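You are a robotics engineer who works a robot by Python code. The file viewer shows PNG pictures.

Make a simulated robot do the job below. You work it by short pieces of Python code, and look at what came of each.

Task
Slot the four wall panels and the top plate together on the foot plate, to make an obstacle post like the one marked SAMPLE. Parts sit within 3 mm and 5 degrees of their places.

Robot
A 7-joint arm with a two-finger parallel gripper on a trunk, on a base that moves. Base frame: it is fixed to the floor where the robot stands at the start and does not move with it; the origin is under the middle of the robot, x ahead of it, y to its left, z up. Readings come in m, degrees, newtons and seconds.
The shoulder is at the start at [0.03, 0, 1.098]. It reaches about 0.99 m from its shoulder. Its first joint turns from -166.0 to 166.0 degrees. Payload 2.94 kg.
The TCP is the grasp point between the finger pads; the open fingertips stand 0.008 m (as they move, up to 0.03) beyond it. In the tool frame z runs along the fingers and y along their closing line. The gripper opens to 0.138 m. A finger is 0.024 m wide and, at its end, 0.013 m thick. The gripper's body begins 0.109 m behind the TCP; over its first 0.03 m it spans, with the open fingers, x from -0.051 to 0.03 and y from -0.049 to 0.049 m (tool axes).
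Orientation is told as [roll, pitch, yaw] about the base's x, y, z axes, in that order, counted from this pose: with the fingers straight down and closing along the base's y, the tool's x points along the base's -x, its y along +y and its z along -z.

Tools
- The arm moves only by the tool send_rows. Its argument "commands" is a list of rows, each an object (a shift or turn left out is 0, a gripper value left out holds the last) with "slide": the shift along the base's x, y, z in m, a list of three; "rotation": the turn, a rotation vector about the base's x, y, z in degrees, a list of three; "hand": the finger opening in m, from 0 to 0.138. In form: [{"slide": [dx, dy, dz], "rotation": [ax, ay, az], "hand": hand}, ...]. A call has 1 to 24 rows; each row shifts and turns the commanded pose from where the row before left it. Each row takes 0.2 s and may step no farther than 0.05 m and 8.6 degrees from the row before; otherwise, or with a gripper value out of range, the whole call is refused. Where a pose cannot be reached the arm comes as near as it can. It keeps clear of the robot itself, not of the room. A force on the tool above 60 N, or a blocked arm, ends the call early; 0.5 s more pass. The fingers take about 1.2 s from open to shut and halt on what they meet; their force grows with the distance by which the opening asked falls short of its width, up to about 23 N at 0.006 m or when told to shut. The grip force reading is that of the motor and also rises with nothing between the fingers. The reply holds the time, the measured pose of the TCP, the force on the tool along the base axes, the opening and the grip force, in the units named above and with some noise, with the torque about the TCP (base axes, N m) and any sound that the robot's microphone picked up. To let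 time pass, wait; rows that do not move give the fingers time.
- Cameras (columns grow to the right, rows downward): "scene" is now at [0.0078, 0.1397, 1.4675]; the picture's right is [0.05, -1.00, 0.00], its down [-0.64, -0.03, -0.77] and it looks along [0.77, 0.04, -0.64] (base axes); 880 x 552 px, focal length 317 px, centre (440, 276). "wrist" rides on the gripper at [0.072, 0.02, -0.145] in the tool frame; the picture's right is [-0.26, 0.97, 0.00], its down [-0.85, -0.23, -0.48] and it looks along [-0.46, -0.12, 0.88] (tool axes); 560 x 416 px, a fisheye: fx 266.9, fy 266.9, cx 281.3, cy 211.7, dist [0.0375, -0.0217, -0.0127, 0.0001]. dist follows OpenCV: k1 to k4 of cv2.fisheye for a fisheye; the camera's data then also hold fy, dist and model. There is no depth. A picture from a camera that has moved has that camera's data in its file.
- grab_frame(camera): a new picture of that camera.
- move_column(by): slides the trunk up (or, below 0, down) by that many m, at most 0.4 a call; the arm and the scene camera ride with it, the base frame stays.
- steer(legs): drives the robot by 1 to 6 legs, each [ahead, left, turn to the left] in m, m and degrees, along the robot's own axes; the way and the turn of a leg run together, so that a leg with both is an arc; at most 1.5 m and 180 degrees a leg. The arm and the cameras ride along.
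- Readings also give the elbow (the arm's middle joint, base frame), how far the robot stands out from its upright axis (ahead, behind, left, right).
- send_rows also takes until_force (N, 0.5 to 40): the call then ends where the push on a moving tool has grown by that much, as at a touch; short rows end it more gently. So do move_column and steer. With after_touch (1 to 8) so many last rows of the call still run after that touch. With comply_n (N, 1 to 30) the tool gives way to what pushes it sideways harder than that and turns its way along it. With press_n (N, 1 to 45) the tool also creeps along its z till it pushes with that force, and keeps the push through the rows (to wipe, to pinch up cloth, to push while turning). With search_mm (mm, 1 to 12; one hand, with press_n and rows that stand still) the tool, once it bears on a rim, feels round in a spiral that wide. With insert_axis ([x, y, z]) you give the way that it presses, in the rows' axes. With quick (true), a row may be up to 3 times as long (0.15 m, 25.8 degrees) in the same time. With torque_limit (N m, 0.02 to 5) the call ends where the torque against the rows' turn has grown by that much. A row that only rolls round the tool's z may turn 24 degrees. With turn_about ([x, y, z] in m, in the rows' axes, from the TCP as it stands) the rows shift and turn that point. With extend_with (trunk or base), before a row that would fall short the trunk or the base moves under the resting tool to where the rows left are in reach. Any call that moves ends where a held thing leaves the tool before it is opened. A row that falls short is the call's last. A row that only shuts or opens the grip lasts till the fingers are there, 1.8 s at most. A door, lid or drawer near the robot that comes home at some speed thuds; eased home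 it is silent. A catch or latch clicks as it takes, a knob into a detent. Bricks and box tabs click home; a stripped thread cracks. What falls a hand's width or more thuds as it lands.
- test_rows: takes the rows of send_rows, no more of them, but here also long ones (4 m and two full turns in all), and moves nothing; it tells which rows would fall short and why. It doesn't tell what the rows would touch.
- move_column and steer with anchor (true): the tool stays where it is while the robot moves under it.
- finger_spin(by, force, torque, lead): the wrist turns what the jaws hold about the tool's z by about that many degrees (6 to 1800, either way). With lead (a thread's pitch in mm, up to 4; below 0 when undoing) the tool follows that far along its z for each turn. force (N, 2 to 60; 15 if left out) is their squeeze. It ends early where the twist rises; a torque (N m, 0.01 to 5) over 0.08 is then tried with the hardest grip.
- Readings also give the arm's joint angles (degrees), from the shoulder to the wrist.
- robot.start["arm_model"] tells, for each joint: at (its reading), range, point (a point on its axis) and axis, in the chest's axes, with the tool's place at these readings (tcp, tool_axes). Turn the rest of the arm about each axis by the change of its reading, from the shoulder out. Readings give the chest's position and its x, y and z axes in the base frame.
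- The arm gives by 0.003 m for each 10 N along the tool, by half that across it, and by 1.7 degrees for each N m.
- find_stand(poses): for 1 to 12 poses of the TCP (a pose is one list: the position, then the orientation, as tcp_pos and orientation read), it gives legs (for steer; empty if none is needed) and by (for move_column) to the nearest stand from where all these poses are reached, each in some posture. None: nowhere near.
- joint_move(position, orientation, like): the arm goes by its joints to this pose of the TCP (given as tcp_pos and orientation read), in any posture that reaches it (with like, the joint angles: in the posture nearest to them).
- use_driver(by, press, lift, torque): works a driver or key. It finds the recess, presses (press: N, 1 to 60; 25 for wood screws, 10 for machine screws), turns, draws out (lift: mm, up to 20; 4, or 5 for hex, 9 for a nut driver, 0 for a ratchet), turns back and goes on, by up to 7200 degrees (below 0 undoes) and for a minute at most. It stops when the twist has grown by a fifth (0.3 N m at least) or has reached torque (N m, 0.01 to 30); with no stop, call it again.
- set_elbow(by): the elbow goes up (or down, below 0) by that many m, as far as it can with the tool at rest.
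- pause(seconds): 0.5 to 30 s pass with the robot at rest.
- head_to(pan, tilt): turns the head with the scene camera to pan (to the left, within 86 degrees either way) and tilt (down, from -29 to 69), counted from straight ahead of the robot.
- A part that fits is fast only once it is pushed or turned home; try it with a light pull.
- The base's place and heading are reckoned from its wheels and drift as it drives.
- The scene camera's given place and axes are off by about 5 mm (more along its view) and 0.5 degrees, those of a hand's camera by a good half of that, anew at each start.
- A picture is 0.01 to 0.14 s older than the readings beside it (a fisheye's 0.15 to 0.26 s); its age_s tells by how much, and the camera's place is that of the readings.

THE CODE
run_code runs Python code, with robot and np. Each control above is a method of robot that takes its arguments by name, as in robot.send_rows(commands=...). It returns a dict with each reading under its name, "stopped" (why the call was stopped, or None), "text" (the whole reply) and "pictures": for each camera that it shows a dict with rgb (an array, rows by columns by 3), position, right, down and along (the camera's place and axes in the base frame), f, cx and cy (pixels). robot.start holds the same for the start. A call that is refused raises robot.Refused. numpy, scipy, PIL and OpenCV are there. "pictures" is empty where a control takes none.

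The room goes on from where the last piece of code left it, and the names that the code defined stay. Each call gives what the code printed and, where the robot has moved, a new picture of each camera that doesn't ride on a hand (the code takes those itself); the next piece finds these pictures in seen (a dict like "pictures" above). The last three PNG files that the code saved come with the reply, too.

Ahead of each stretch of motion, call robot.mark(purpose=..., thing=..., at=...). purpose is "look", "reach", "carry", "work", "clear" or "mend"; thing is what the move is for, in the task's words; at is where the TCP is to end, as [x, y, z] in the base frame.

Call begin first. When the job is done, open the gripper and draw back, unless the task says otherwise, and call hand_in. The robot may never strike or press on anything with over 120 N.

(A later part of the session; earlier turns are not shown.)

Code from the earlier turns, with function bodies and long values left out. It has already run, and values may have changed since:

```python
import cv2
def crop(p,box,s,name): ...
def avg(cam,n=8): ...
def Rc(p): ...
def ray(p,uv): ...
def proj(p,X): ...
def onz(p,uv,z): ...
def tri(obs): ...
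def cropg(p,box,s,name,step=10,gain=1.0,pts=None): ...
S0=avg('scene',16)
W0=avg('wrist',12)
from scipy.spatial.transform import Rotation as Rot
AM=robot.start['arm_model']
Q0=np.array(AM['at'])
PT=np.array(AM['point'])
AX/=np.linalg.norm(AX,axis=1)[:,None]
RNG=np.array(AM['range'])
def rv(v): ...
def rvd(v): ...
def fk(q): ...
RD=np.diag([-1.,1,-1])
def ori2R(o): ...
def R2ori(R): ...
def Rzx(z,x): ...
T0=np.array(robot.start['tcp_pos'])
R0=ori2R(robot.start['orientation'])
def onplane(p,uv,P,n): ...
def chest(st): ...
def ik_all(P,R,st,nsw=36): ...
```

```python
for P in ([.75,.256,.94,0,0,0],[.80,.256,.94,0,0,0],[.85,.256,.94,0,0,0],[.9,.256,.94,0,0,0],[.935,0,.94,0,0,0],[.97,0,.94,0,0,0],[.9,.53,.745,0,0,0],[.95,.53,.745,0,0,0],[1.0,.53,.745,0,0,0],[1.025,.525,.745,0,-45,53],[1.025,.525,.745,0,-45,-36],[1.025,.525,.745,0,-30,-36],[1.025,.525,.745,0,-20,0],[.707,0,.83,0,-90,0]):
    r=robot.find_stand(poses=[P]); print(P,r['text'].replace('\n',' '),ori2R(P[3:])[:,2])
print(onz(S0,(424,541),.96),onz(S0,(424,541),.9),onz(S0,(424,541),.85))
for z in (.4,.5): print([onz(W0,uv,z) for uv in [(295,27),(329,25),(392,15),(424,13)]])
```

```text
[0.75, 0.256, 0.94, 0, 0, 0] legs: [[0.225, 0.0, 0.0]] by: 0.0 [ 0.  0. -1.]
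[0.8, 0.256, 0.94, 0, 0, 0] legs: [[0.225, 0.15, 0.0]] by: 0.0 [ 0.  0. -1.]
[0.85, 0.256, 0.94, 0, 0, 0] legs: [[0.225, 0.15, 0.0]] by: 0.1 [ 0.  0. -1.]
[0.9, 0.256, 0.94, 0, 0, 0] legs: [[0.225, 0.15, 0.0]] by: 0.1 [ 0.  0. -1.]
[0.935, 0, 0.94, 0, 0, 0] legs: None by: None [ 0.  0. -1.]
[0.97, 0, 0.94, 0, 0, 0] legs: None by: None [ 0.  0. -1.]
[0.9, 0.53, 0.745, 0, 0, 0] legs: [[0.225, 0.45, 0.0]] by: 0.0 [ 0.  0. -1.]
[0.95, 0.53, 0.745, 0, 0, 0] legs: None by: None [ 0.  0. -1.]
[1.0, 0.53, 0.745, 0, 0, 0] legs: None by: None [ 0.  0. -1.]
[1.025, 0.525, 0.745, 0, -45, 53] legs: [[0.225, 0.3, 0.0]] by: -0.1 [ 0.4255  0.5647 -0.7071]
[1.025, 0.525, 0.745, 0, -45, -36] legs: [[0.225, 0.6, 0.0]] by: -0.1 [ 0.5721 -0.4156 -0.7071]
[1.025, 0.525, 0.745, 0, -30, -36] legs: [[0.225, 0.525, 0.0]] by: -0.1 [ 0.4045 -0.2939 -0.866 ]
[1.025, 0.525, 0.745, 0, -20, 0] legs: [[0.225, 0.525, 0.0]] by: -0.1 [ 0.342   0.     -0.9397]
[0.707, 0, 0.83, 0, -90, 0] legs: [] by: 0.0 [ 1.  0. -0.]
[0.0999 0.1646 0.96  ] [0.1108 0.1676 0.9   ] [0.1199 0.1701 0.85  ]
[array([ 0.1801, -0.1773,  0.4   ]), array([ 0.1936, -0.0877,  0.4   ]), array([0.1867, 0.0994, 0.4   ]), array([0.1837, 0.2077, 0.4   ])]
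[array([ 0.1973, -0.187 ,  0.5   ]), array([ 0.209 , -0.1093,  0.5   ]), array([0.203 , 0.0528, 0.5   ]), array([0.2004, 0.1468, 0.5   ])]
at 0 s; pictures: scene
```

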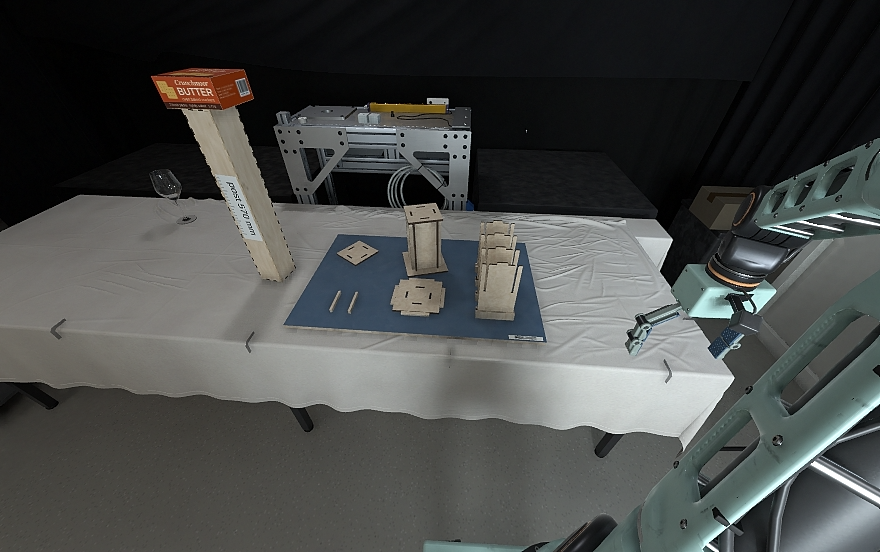

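```python
key={'p3top':([.859,0,.95],ori2R([0,0,88])),'far':([.8275,.256,.95],ori2R([0,0,88])),
'p2h':([.775,.004,.845],Rzx([1,0,0],[0,0,-1])),'p2pre':([.73,.004,.845],Rzx([1,0,0],[0,0,-1])),'p4h':([.93,0,.86],Rzx([1,0,0],[0,0,-1])),
'Rlo':([.7875,.21,.82],Rzx([0,1,0],[0,0,1])),'Rhi':([.7875,.21,1.04],Rzx([0,1,0],[0,0,1])),
'Llo':([.7875,.30,.81],Rzx([0,-1,0],[0,0,1])),'Lhi':([.7875,.30,1.03],Rzx([0,-1,0],[0,0,1]))}
for st,names in [((.25,0.05,0,1.098),['p3top','far','p2h','p2pre','p4h','Rlo','Rhi']),((.22,0.0,0,1.098),['p3top','far','p2h','p2pre','p4h','Rlo','Rhi']),((.23,-0.1,0,1.098),['p3top','far','p2h','p2pre','p4h','Rlo','Rhi']),((.25,0.15,0,1.098),['p2h','p2pre','p4h','Rlo','Rhi']),((.28,.45,0,1.098),['p4h','Llo','Lhi'])]:
    print(st)
    for n in names:
        s=[a for a in ik_all(*key[n],st) if abs(a[1])<=60 and abs(a[2][2])<100]
        s.sort(key=lambda a:-(min(a[0],25)-.1*abs(a[1])))
        print('  ',n,[(round(a[0]),a[1],a[2].round(0).tolist()) for a in s[:2]])
```

```text
(0.25, 0.05, 0, 1.098)
   p3top [(53, np.float64(0.0), [5.0, 39.0, 0.0, 78.0, -0.0, 62.0, -93.0]), (52, np.float64(-10.0), [-5.0, 40.0, -15.0, 78.0, 11.0, 63.0, -100.0])]
   far [(52, np.float64(0.0), [-21.0, 40.0, 0.0, 77.0, 0.0, 63.0, -67.0]), (52, np.float64(-10.0), [-30.0, 41.0, -15.0, 77.0, 11.0, 63.0, -74.0])]
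   p2h [(13, np.float64(40.0), [48.0, 81.0, 26.0, 134.0, 141.0, 99.0, 139.0]), (13, np.float64(40.0), [48.0, 81.0, 26.0, 134.0, -39.0, -99.0, -41.0])]
   p2pre [(8, np.float64(40.0), [51.0, 84.0, 22.0, 139.0, 134.0, 103.0, 135.0]), (8, np.float64(40.0), [51.0, 84.0, 22.0, 139.0, -46.0, -103.0, -45.0])]
   p4h [(25, np.float64(0.0), [8.0, 67.0, 0.0, 113.0, -8.0, -90.0, 0.0]), (27, np.float64(10.0), [16.0, 67.0, 9.0, 113.0, -13.0, -88.0, -8.0])]
   Rlo [(27, np.float64(10.0), [19.0, 79.0, 9.0, 80.0, 71.0, 88.0, 23.0]), (33, np.float64(20.0), [25.0, 81.0, 18.0, 80.0, 63.0, 82.0, 25.0])]
   Rhi [(25, np.float64(10.0), [22.0, 50.0, 13.0, 97.0, 73.0, 90.0, 36.0]), (25, np.float64(10.0), [22.0, 50.0, 13.0, 97.0, -107.0, -90.0, -144.0])]
(0.22, 0.0, 0, 1.098)
   p3top [(49, np.float64(0.0), [-0.0, 44.0, 0.0, 70.0, 0.0, 66.0, -88.0]), (48, np.float64(-10.0), [-8.0, 45.0, -14.0, 70.0, 11.0, 67.0, -94.0])]
   far [(45, np.float64(0.0), [-24.0, 48.0, 0.0, 62.0, 0.0, 70.0, -64.0]), (45, np.float64(-10.0), [-31.0, 49.0, -13.0, 62.0, 10.0, 70.0, -70.0])]
   p2h [(16, np.float64(-50.0), [-45.0, 84.0, -33.0, 131.0, -146.0, 97.0, -135.0]), (16, np.float64(-50.0), [-45.0, 84.0, -33.0, 131.0, 34.0, -97.0, 45.0])]
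   p2pre [(11, np.float64(-50.0), [-46.0, 86.0, -29.0, 136.0, -142.0, 103.0, -132.0]), (11, np.float64(-50.0), [-46.0, 86.0, -29.0, 136.0, 38.0, -103.0, 48.0])]
   p4h [(30, np.float64(0.0), [-0.0, 67.0, 0.0, 108.0, 0.0, -85.0, 0.0]), (30, np.float64(-10.0), [-9.0, 68.0, -9.0, 108.0, 5.0, -85.0, 8.0])]
   Rlo [(28, np.float64(10.0), [13.0, 81.0, 9.0, 74.0, 76.0, 87.0, 26.0]), (34, np.float64(20.0), [18.0, 83.0, 18.0, 74.0, 68.0, 81.0, 28.0])]
   Rhi [(28, np.float64(10.0), [16.0, 52.0, 13.0, 92.0, 78.0, 87.0, 38.0]), (28, np.float64(10.0), [16.0, 52.0, 13.0, 92.0, -102.0, -87.0, -142.0])]
(0.23, -0.1, 0, 1.098)
   p3top [(49, np.float64(0.0), [-9.0, 44.0, 0.0, 70.0, 0.0, 66.0, -79.0]), (49, np.float64(-10.0), [-18.0, 45.0, -14.0, 70.0, 11.0, 66.0, -85.0])]
   far [(38, np.float64(0.0), [-32.0, 57.0, 0.0, 46.0, -0.0, 77.0, -56.0]), (37, np.float64(-10.0), [-37.0, 57.0, -12.0, 46.0, 10.0, 78.0, -60.0])]
   p2h [(18, np.float64(-30.0), [-51.0, 76.0, -22.0, 129.0, -139.0, 93.0, -149.0]), (18, np.float64(-30.0), [-51.0, 76.0, -22.0, 129.0, 41.0, -93.0, 31.0])]
   p2pre [(12, np.float64(-20.0), [-47.0, 75.0, -14.0, 135.0, -137.0, 103.0, -151.0]), (12, np.float64(-20.0), [-47.0, 75.0, -14.0, 135.0, 43.0, -103.0, 29.0])]
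   p4h [(30, np.float64(0.0), [-14.0, 67.0, 0.0, 108.0, 14.0, -85.0, -1.0]), (32, np.float64(-10.0), [-23.0, 68.0, -9.0, 108.0, 19.0, -83.0, 7.0])]
   Rlo [(27, np.float64(0.0), [-4.0, 80.0, -0.0, 77.0, 94.0, 88.0, 23.0]), (33, np.float64(10.0), [2.0, 80.0, 9.0, 77.0, 86.0, 82.0, 23.0])]
   Rhi [(27, np.float64(0.0), [-4.0, 50.0, 0.0, 95.0, 93.0, 88.0, 36.0]), (27, np.float64(0.0), [-4.0, 50.0, 0.0, 95.0, -87.0, -88.0, -144.0])]
(0.25, 0.15, 0, 1.098)
   p2h [(18, np.float64(20.0), [52.0, 73.0, 15.0, 129.0, -46.0, -94.0, -25.0]), (17, np.float64(20.0), [52.0, 73.0, 15.0, 129.0, 134.0, 94.0, 155.0])]
   p2pre [(13, np.float64(20.0), [58.0, 75.0, 14.0, 134.0, 127.0, 96.0, 150.0]), (13, np.float64(20.0), [58.0, 75.0, 14.0, 134.0, -53.0, -96.0, -30.0])]
   p4h [(29, np.float64(0.0), [22.0, 67.0, 0.0, 108.0, -22.0, -86.0, 2.0]), (26, np.float64(-10.0), [13.0, 68.0, -9.0, 108.0, -16.0, -89.0, 9.0])]
   Rlo [(25, np.float64(20.0), [34.0, 83.0, 18.0, 72.0, 54.0, 90.0, 31.0]), (30, np.float64(30.0), [39.0, 86.0, 27.0, 72.0, 46.0, 85.0, 34.0])]
   Rhi [(24, np.float64(20.0), [40.0, 55.0, 25.0, 89.0, 59.0, 91.0, 42.0]), (24, np.float64(20.0), [40.0, 55.0, 25.0, 89.0, -121.0, -91.0, -138.0])]
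(0.28, 0.45, 0, 1.098)
   p4h [(40, np.float64(0.0), [52.0, 78.0, -0.0, 71.0, -56.0, -72.0, 25.0]), (39, np.float64(-10.0), [46.0, 78.0, -9.0, 71.0, -49.0, -76.0, 29.0])]
   Llo [(27, np.float64(-10.0), [-21.0, 79.0, -9.0, 85.0, -69.0, 88.0, -18.0]), (34, np.float64(-20.0), [-28.0, 81.0, -17.0, 85.0, -61.0, 81.0, -21.0])]
   Lhi [(26, np.float64(-10.0), [-25.0, 48.0, -13.0, 103.0, -71.0, 89.0, -31.0]), (33, np.float64(-20.0), [-34.0, 51.0, -26.0, 103.0, -65.0, 82.0, -34.0])]
at 0 s; pictures: none, as the robot has not moved
```

```python
LAST=robot.start
def show(r):
    global LAST; LAST=r
    print('t',r['time'],'stop',r['stopped'],'| tcp',r['tcp_pos'],r['orientation'],'F',r['force'],'M',r['moment'],'w',r['gripper_width'],r['grasp_force'],'\n   q',r['joint angles'],'base',r['robot x, y, heading'],'chest',r['chest position'])
    return r
robot.mark(purpose='reach',thing='wall panel',at=[0.707,0.007,0.94])
r=show(robot.steer(legs=[[0.212,0.08,0]]))
print(r['text'])
S1=avg('scene',10); W1=avg('wrist',8); R1=r
print(S1['position'],W1['position'])
print([robot.grab_frame(camera='wrist')['pictures']['wrist']['position'] for _ in range(4)])
cropg(W1,(0,0,560,416),3,'a.png',step=20)
cropg(S1,(300,230,600,430),5,'b.png',step=20)
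```

```text
t 1.9 stop None | tcp [0.5884, -0.1894, 1.0057] [0.1, 0.0, 0.1] F [0.5, -0.4, 0.0] M [0.0, 0.01, 0.03] w 0.1378 0.1 
   q [55.5, 16.3, 21.3, 107.1, -6.9, 57.9, -31.4] base [0.2062, 0.0828, 0.1] chest [0.2067, 0.0795, 1.0984]
time: 1.9
tcp_pos: [0.5884, -0.1894, 1.0057]
orientation: [0.1, 0.0, 0.1]
force: [0.5, -0.4, 0.0]
moment: [0.0, 0.01, 0.03]
gripper_width: 0.1378
grasp_force: 0.1
joint angles: [55.5, 16.3, 21.3, 107.1, -6.9, 57.9, -31.4]
elbow: [0.3202, -0.0199, 1.4328]
trunk travel left (down, up): [-0.318, 0.135]
robot x, y, heading: [0.2062, 0.0828, 0.1]
stands out: [0.432, 0.283, 0.283, 0.362]
chest position: [0.2067, 0.0795, 1.0984]
chest axes: [[1.0, 0.0014, -0.0001], [-0.0014, 1.0, -0.0001], [0.0001, 0.0001, 1.0]]
head pan, tilt: [3.1, 39.7]
[0.2144 0.2196 1.4675] [ 0.5152 -0.1687  1.1515]
[array([ 0.5152, -0.1687,  1.1515]), array([ 0.5152, -0.1687,  1.1515]), array([ 0.5152, -0.1687,  1.1515]), array([ 0.5152, -0.1687,  1.1515])]
at 2 s; pictures: scene, a.png, b.png
```

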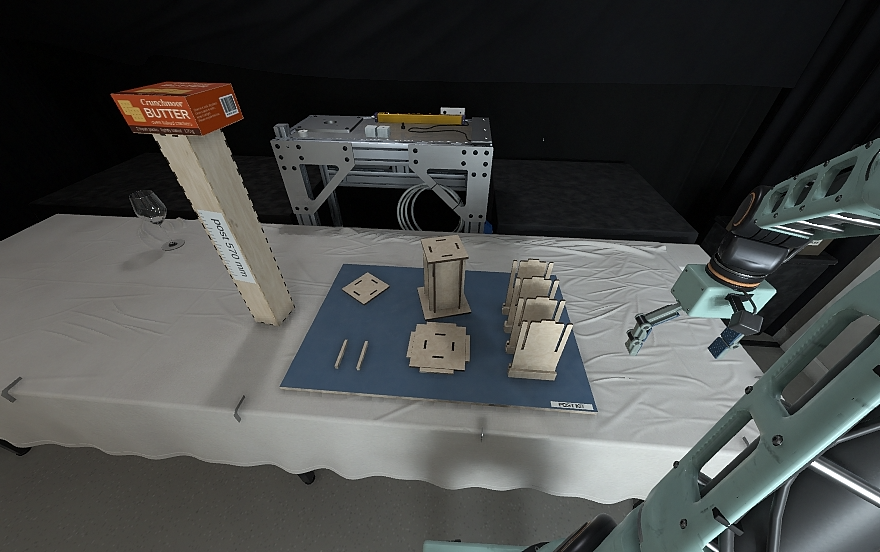

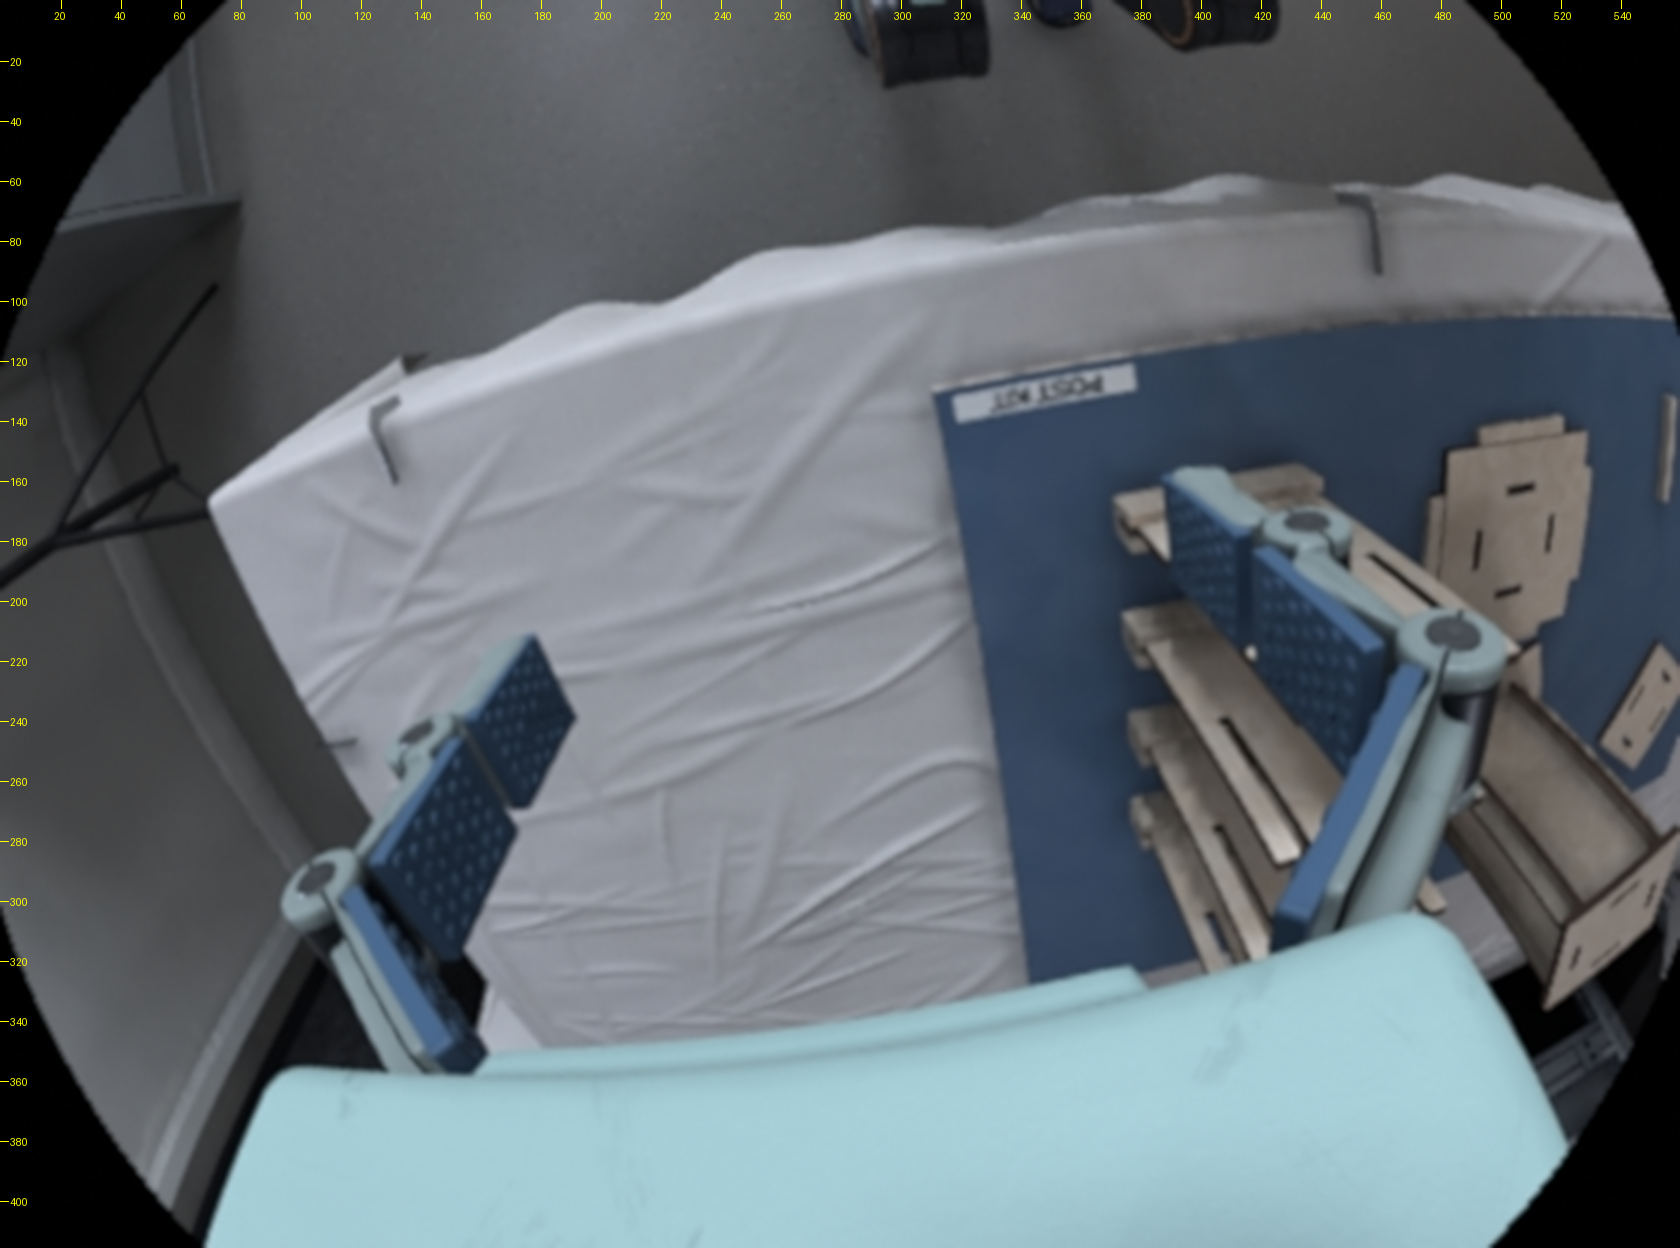

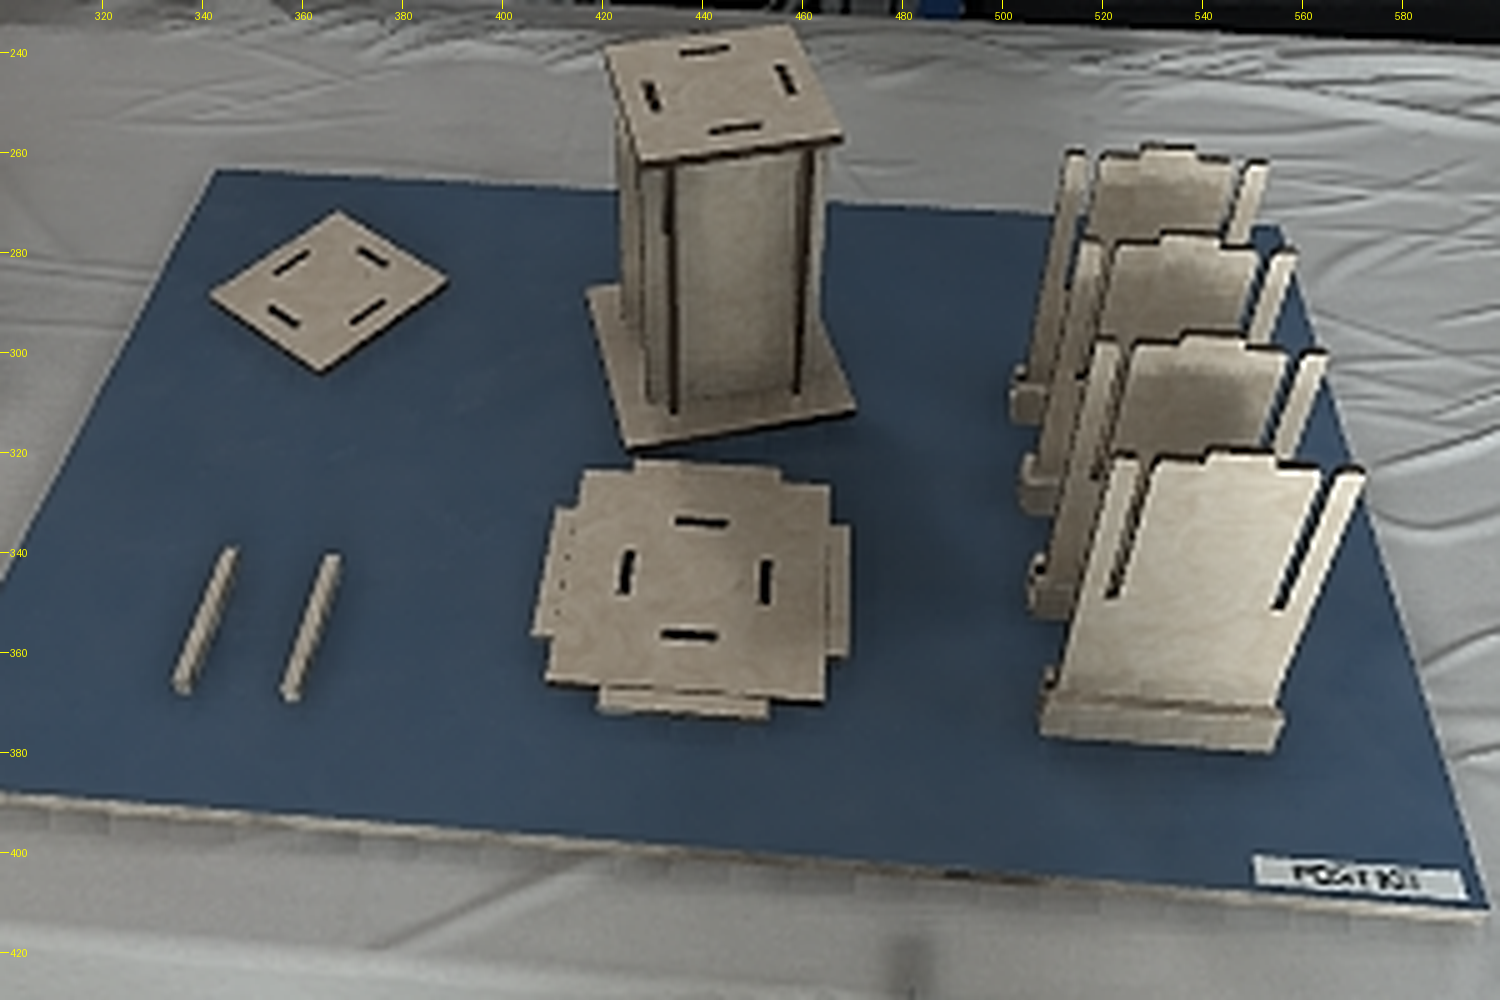

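```python
CP=np.array([0.072,0.02,-0.145])
def orth(M):
    U,_,V=np.linalg.svd(M); return U@V
CR=orth(R0.T@Rc(W0)+ori2R(R1['orientation']).T@Rc(W1)); print(CR)
print(Rc(W0),Rc(W1))
def cur(): return np.array(LAST['tcp_pos']),ori2R(LAST['orientation'])
def logR(R): return Rot.from_matrix(R).as_rotvec(degrees=True)
def mkrows(wps,start=None,v=0.04,w=7.5,blend=2,nmin=2):
    # wps: list of (pos,R or None,hand or None); smooth, eased path
    P,R=start if start is not None else cur()
    Ps=[np.array(P,float)];Rs=[R];Hs=[None];ts=[0.]
    for p,r_,h in wps:
        r_=Rs[-1] if r_ is None else r_
        ts.append(ts[-1]+max(np.linalg.norm(np.array(p)-Ps[-1])/v,np.linalg.norm(logR(r_@Rs[-1].T))/w,1e-3))
        Ps.append(np.array(p,float));Rs.append(r_);Hs.append(h)
    n=max(int(np.ceil(ts[-1])),nmin-blend+1,1); tt=np.linspace(0,ts[-1],n+1); pp=[];qq=[];hh=[]
    for t in tt:
        i=min(max(np.searchsorted(ts,t-1e-9),1),len(ts)-1); s=(t-ts[i-1])/(ts[i]-ts[i-1])
        pp.append(Ps[i-1]+s*(Ps[i]-Ps[i-1])); q=Rot.from_matrix(rvd(s*logR(Rs[i]@Rs[i-1].T))@Rs[i-1]).as_quat()
        if qq and q@qq[-1]<0: q=-q
        qq.append(q); hh.append(Hs[i])
    k=blend-1
    pp=np.array([pp[0]]*k+pp+[pp[-1]]*k); qq=np.array([qq[0]]*k+qq+[qq[-1]]*k); hh=hh+[hh[-1]]*k
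    pp=np.array([pp[i:i+blend].mean(0) for i in range(len(pp)-k)]); qq=[Rot.from_quat(qq[i:i+blend].mean(0)).as_matrix() for i in range(len(qq)-k)]
    rows=[]
    for i in range(1,len(pp)):
        d={'slide':(pp[i]-pp[i-1]).tolist(),'rotation':logR(qq[i]@qq[i-1].T).tolist()}
        if hh[i] is not None: d['hand']=hh[i]
        rows.append(d)
    return rows
def go(wps,start=None,v=0.04,w=7.5,blend=2,nmin=2,**kw):
    rows=mkrows(wps,start,v,w,blend,nmin)
    for i in range(0,len(rows),24):
        r=show(robot.send_rows(commands=rows[i:i+24],**kw))
        if r['stopped']: print(r['text']); break
    for k in r:
        if 'sound' in k or 'heard' in k: print(k,r[k])
    return r
V={}
def snap(name,n=8):
    p=avg('wrist',n); p['T'],p['R']=cur(); p['w']=LAST['gripper_width']; p['q']=LAST['joint angles']
    p['Rt']=orth(Rc(p))@CR.T; p['Tt']=p['position']-p['Rt']@CP
    print(name,'tool by cam',p['Tt'],R2ori(p['Rt']).round(2)); V[name]=p; return p
snap('v1')
robot.mark(purpose='reach',thing='wall panel',at=[0.707,0.007,0.93])
r=go([([0.665,-0.07,1.003],ori2R([0,0,58]),0.11)])
print(r['text'])
p=snap('v2')
cropg(p,(0,0,560,416),3,'a.png',step=20)
```

```text
[[-0.2616 -0.8489 -0.4592]
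 [ 0.9652 -0.2295 -0.1256]
 [ 0.0012 -0.4761  0.8794]]
[[ 0.2606  0.8491  0.4593]
 [ 0.9654 -0.2297 -0.1232]
 [ 0.0008  0.4756 -0.8797]] [[ 0.2608  0.8491  0.4593]
 [ 0.9654 -0.2294 -0.124 ]
 [ 0.0001  0.4758 -0.8795]]
v1 tool by cam [ 0.5872 -0.1884  1.0065] [ 0.08 -0.    0.05]
t 4.6 stop None | tcp [0.6637, -0.0688, 1.0028] [-0.1, 0.1, 57.8] F [-0.6, 0.5, -0.1] M [0.0, 0.01, -0.01] w 0.11 0.0 
   q [47.5, 19.5, 34.0, 105.5, -12.7, 58.7, -66.1] base [0.2079, 0.0823, 0.3] chest [0.2072, 0.0798, 1.0984]
time: 4.6
tcp_pos: [0.6637, -0.0688, 1.0028]
orientation: [-0.1, 0.1, 57.8]
force: [-0.6, 0.5, -0.1]
moment: [0.0, 0.01, -0.01]
gripper_width: 0.11
grasp_force: 0.0
joint angles: [47.5, 19.5, 34.0, 105.5, -12.7, 58.7, -66.1]
elbow: [0.3513, -0.0154, 1.4285]
joints allow a turn about the tool's z of: [250.0, -150.0]
trunk travel left (down, up): [-0.318, 0.135]
robot x, y, heading: [0.2079, 0.0823, 0.3]
stands out: [0.526, 0.283, 0.283, 0.283]
chest position: [0.2072, 0.0798, 1.0984]
chest axes: [[1.0, 0.0014, 0.0001], [-0.0014, 1.0, 0.0], [-0.0001, 0.0, 1.0]]
head pan, tilt: [3.1, 39.7]
v2 tool by cam [ 0.6631 -0.0688  1.0035] [ 0.03 -0.01 57.74]
at 5 s; pictures: scene, a.png
```

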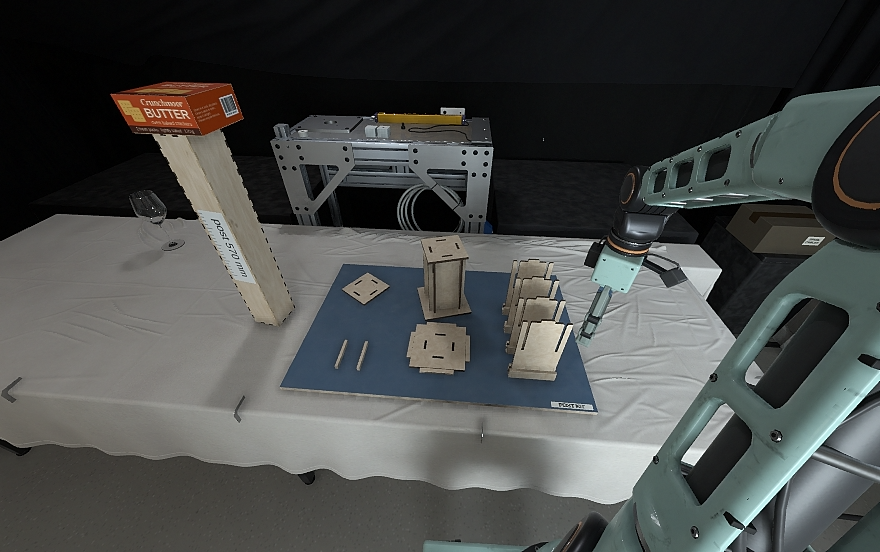

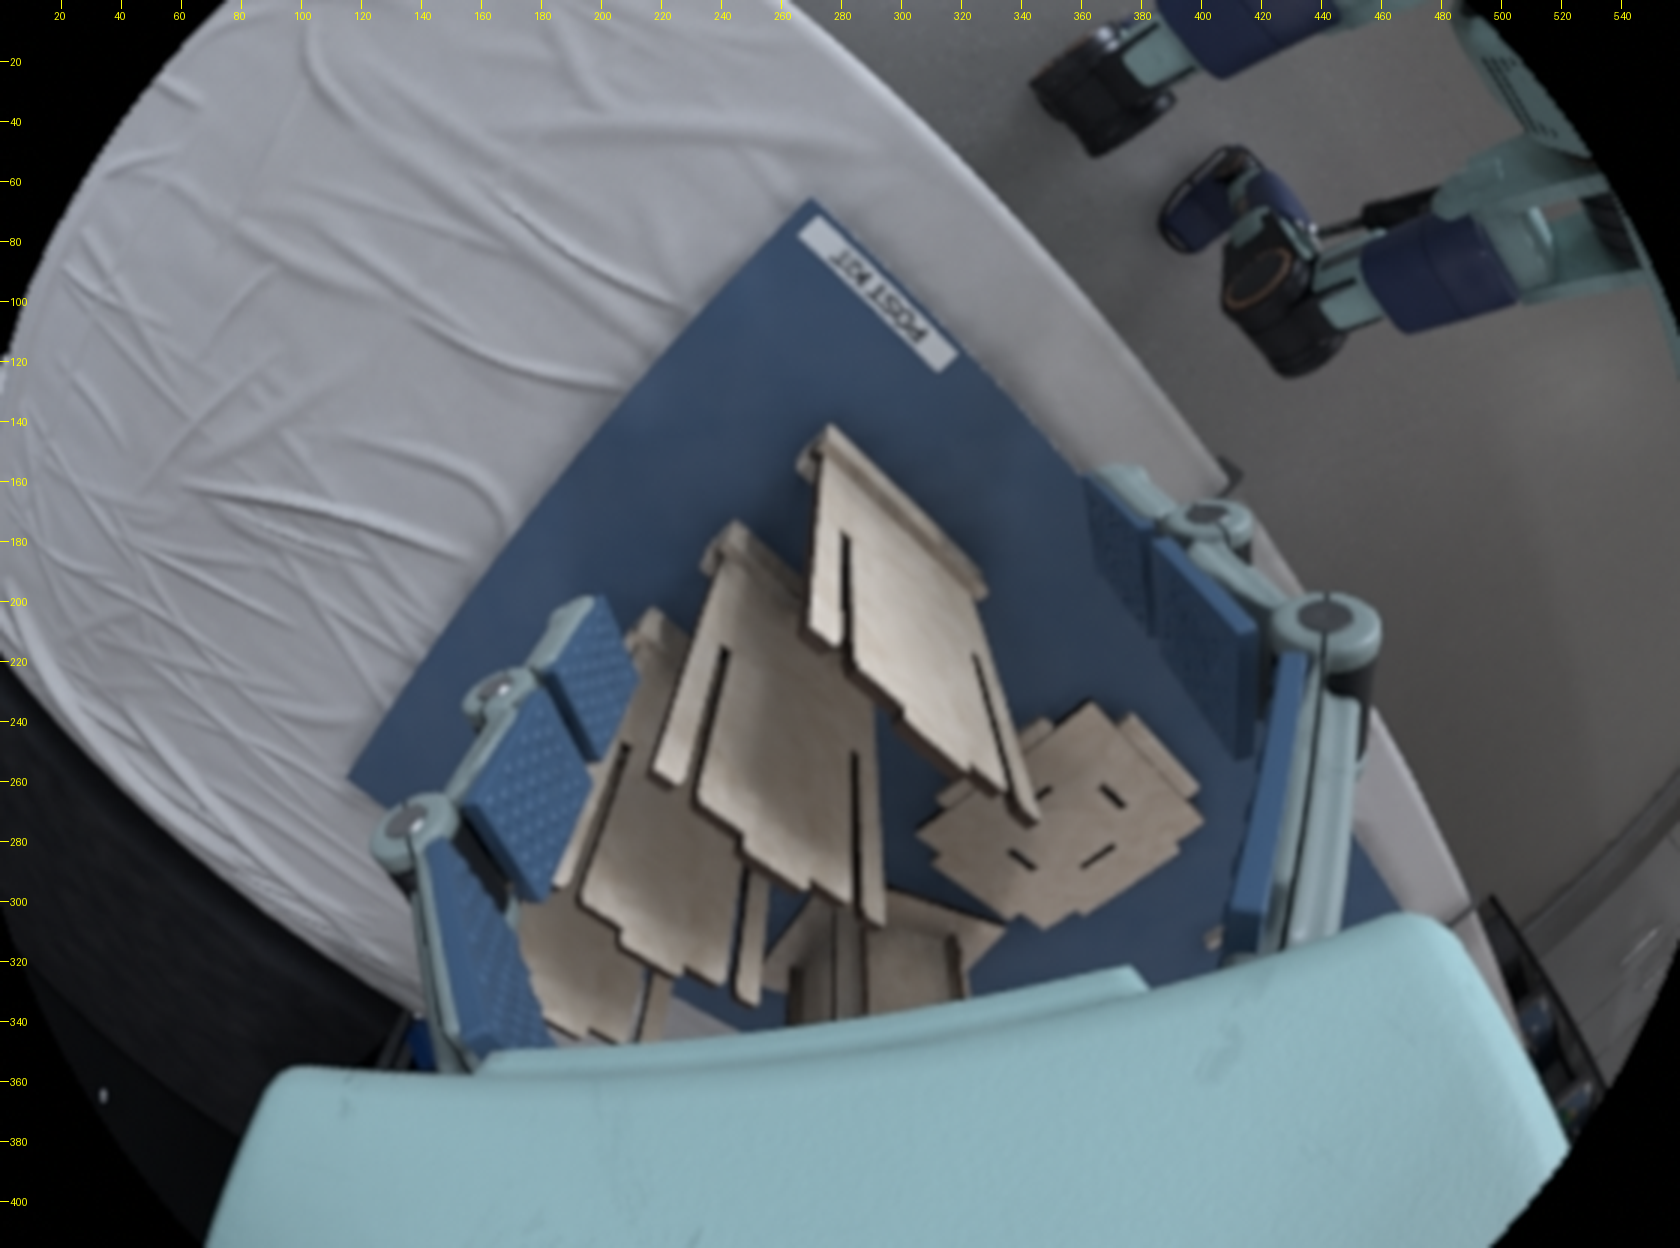

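```python
S2=avg('scene',10)
p=V['v2']
cropg(p,(205,135,355,320),8,'a.png',gain=1.3)
cropg(S2,(565,160,705,355),7,'b.png',gain=1.5)
cropg(p,(295,222,415,320),10,'c.png',gain=1.5)
```

```text
at 5 s; pictures: a.png, b.png, c.png
```

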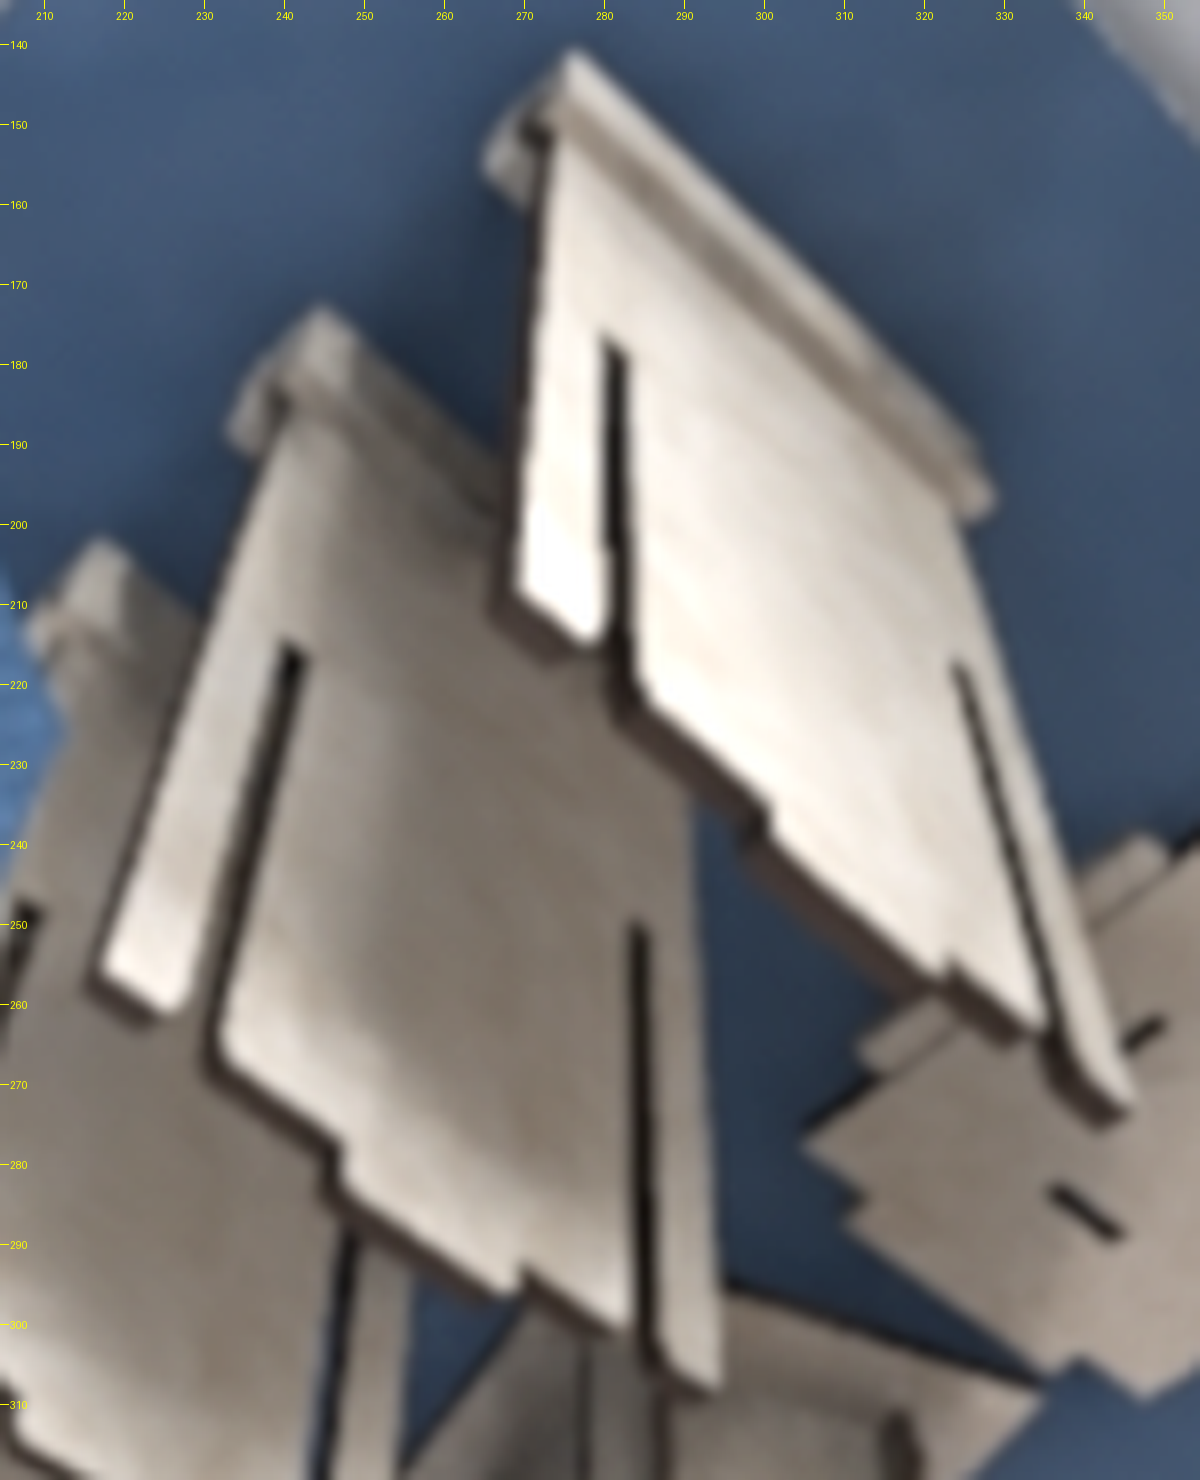

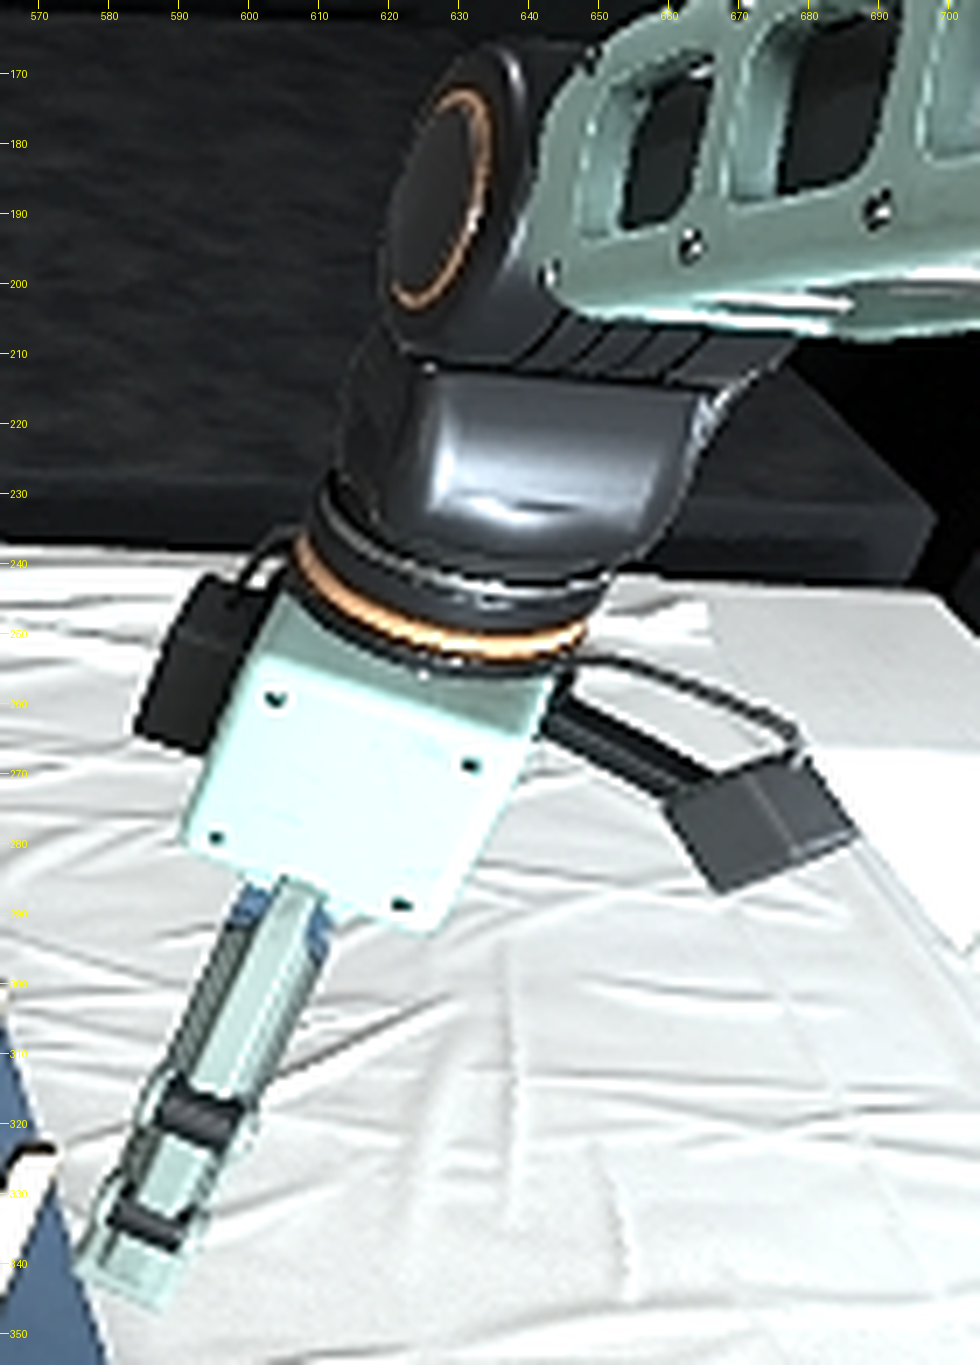

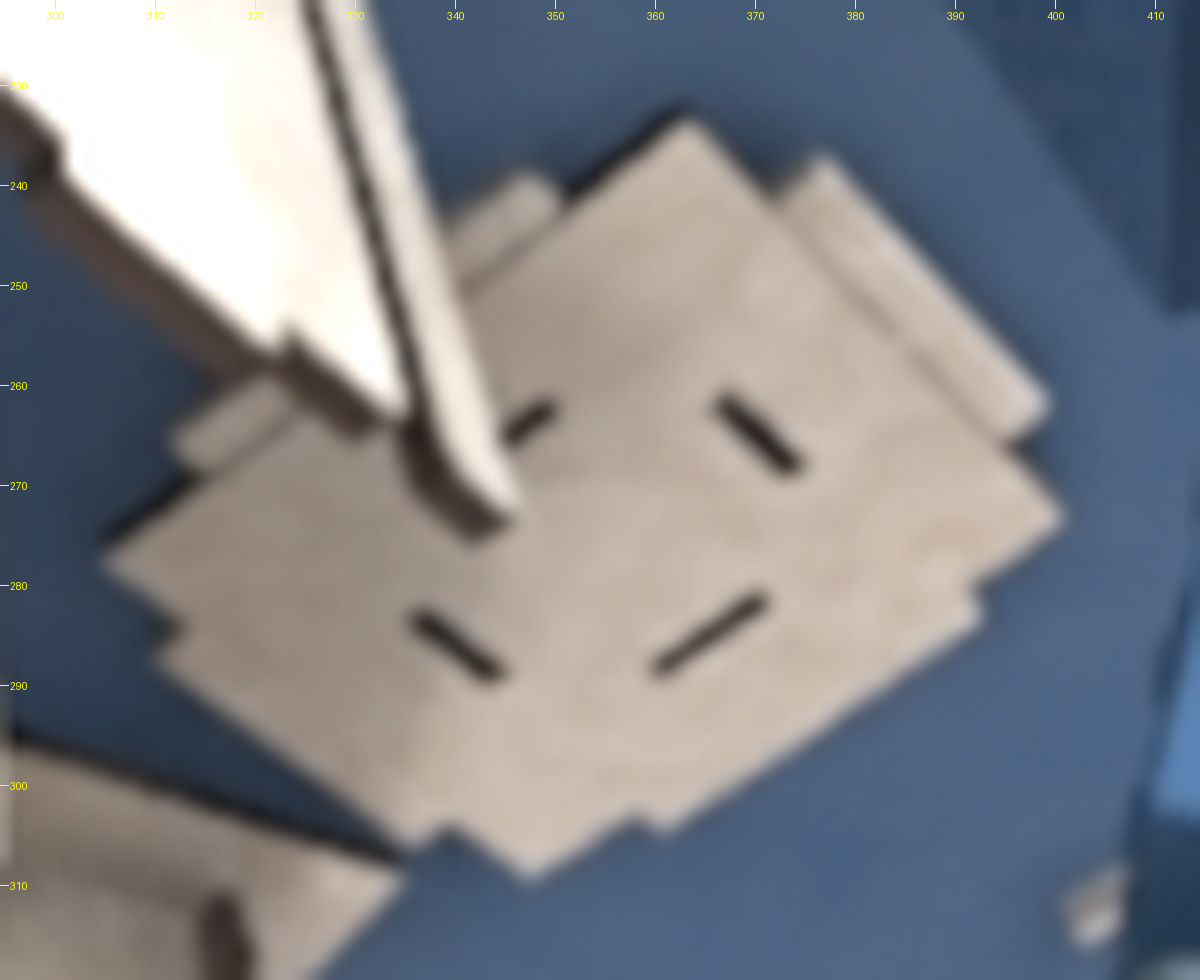

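```python
p=V['v2']
for n,a,b in [('p1 TR',(572,324.3),(269,208.5)),('p1 TL',(522.3,321.3),(346.3,272.5)),('p2 TR',(565,301),(217,255.7)),('p2 TL',(518.5,298.3),(294.5,307.7)),
 ('slotR end',(555.3,351),(281.5,177.3)),('slotL end',(521.8,349),(324.3,217)),('rack top FR',(556.5,373.3),(275.7,146)),('rack bot FR',(554,379.7),(276.3,140.5)),('rack top FL',(508.5,370.3),(329,196.5)),
 ('foot FR',(464.3,369.3),(363.3,233.3)),('foot FL',(408.3,365.3),(401.3,273.3)),('foot BL',(416,323.5),(347.5,310)),('foot BR',(465.3,326.7),(304.3,277.7)),
 ('near',(437.3,356.5),(370.3,264.8)),('far',(439.7,334),(340.3,286.2)),('left',(425,344),(365.3,285)),('mat',(597.5,411),(269.5,65.3))]:
    print(n,*tri([(S1,a),(p,b)]))
for n,uv,y in [('cam tip',(687,279),.02),('cam low',(667.5,287),.03),('cam top',(679,267),.02),('box',(583.5,264),0),('box top',(593.5,242),0),('flange',(606.5,237),0),('flange',(650,247),0),('tip',(588,346.5),.066),('tip',(575.5,341),.066)]:
    X=onplane(S2,uv,p['Tt']+p['Rt']@[0,y,0],p['Rt'][:,1]); print(n,p['Rt'].T@(X-p['Tt']))
print('knee',tri([(V['v1'],(294,28)),(p,(343,29))]),tri([(V['v1'],(328,24)),(p,(365,52))]))
print('edge',onz(p,(409,162),.717),onz(V['v1'],(300,89),.717), tri([(V['v1'],(457,71)),(p,(409,162)),(S1,(482,433))]))
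```

```text
p1 TR [ 0.7017 -0.049   0.9329] [array([0.7, 1.2]), array([-0.5,  3.1])]
p1 TL [0.7021 0.0618 0.9363] [array([0.3, 0.9]), array([-0.5,  2. ])]
p2 TR [ 0.7813 -0.0527  0.9297] [array([0.2, 0.5]), array([-0.4,  1.1])]
p2 TL [0.78   0.0599 0.9342] [array([0.1, 0.5]), array([-0.3,  0.9])]
slotR end [ 0.6997 -0.0351  0.8369] [array([1.2, 1.5]), array([-0.3,  3.4])]
slotL end [0.7018 0.0457 0.8368] [array([0.7, 1.3]), array([-0.4,  2.5])]
rack top FR [ 0.6907 -0.0548  0.7585] [array([1.4, 1.4]), array([-0.,  3.])]
rack bot FR [ 0.6895 -0.0552  0.7303] [array([1.6, 1.6]), array([0. , 3.3])]
rack top FL [0.6946 0.0665 0.755 ] [array([1. , 1.6]), array([-0.3,  2.7])]
foot FR [0.7044 0.1803 0.7366] [array([0.6, 1.3]), array([-0.3,  1.9])]
foot FL [0.7088 0.3311 0.7381] [array([0.3, 0.9]), array([-0.2,  1.1])]
foot BL [0.8628 0.3285 0.735 ] [array([0.1, 0.2]), array([-0.1,  0.3])]
foot BR [0.86   0.1774 0.7312] [array([0.2, 0.6]), array([-0.2,  0.9])]
near [0.7424 0.2551 0.736 ] [array([0.3, 1. ]), array([-0.3,  1.3])]
far [0.8242 0.2533 0.7346] [array([0.2, 0.7]), array([-0.2,  1. ])]
left [0.7841 0.2933 0.7363] [array([0.2, 0.7]), array([-0.2,  0.8])]
mat [ 0.6086 -0.1408  0.7343] [array([2.5, 1.5]), array([0.7, 3.7])]
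cam tip [ 0.0872  0.02   -0.1552]
cam low [ 0.0697  0.03   -0.1373]
cam top [ 0.0703  0.02   -0.1705]
box [-0.0582 -0.     -0.1065]
box top [-0.0552 -0.     -0.1562]
flange [-0.0388 -0.     -0.1726]
flange [ 0.0254  0.     -0.1777]
tip [0.0052 0.066  0.0198]
tip [-0.018   0.066   0.0204]
knee (array([ 0.3845, -0.0972,  0.3782]), [array([ 0.2, -0. ]), array([-0.1, -0.2])]) (array([ 0.402 , -0.0161,  0.4352]), [array([0.1, 0.1]), array([ 0. , -0.1])])
edge [0.5493 0.1392 0.717 ] [ 0.539  -0.1448  0.717 ] (array([0.5505, 0.1398, 0.7194]), [array([-0.4, -0. ]), array([0.3, 1.1]), array([0.4, 0.5])])
at 5 s; pictures: none, as the robot has not moved
```

```python
CMD=(np.array([0.665,-0.07,1.003]),ori2R([0,0,58]))
r=go([([0.705,0.007,0.985],ori2R([0,0,88.5]),0.05)])
p=snap('v3'); S3=avg('scene',8)
cropg(p,(130,80,450,360),5,'a.png',step=10,gain=1.2)
```

```text
t 6.2 stop None | tcp [0.705, 0.0074, 0.9852] [0.1, -0.3, 88.5] F [-0.1, 0.0, -0.2] M [-0.03, -0.01, 0.0] w 0.0496 0.2 
   q [41.7, 26.8, 41.9, 101.8, -20.2, 59.4, -80.8] base [0.2079, 0.0823, 0.3] chest [0.2072, 0.0798, 1.0986]
v3 tool by cam [0.7067 0.0074 0.9849] [ 0.16 -0.22 88.53]
at 6 s; pictures: scene, a.png
```

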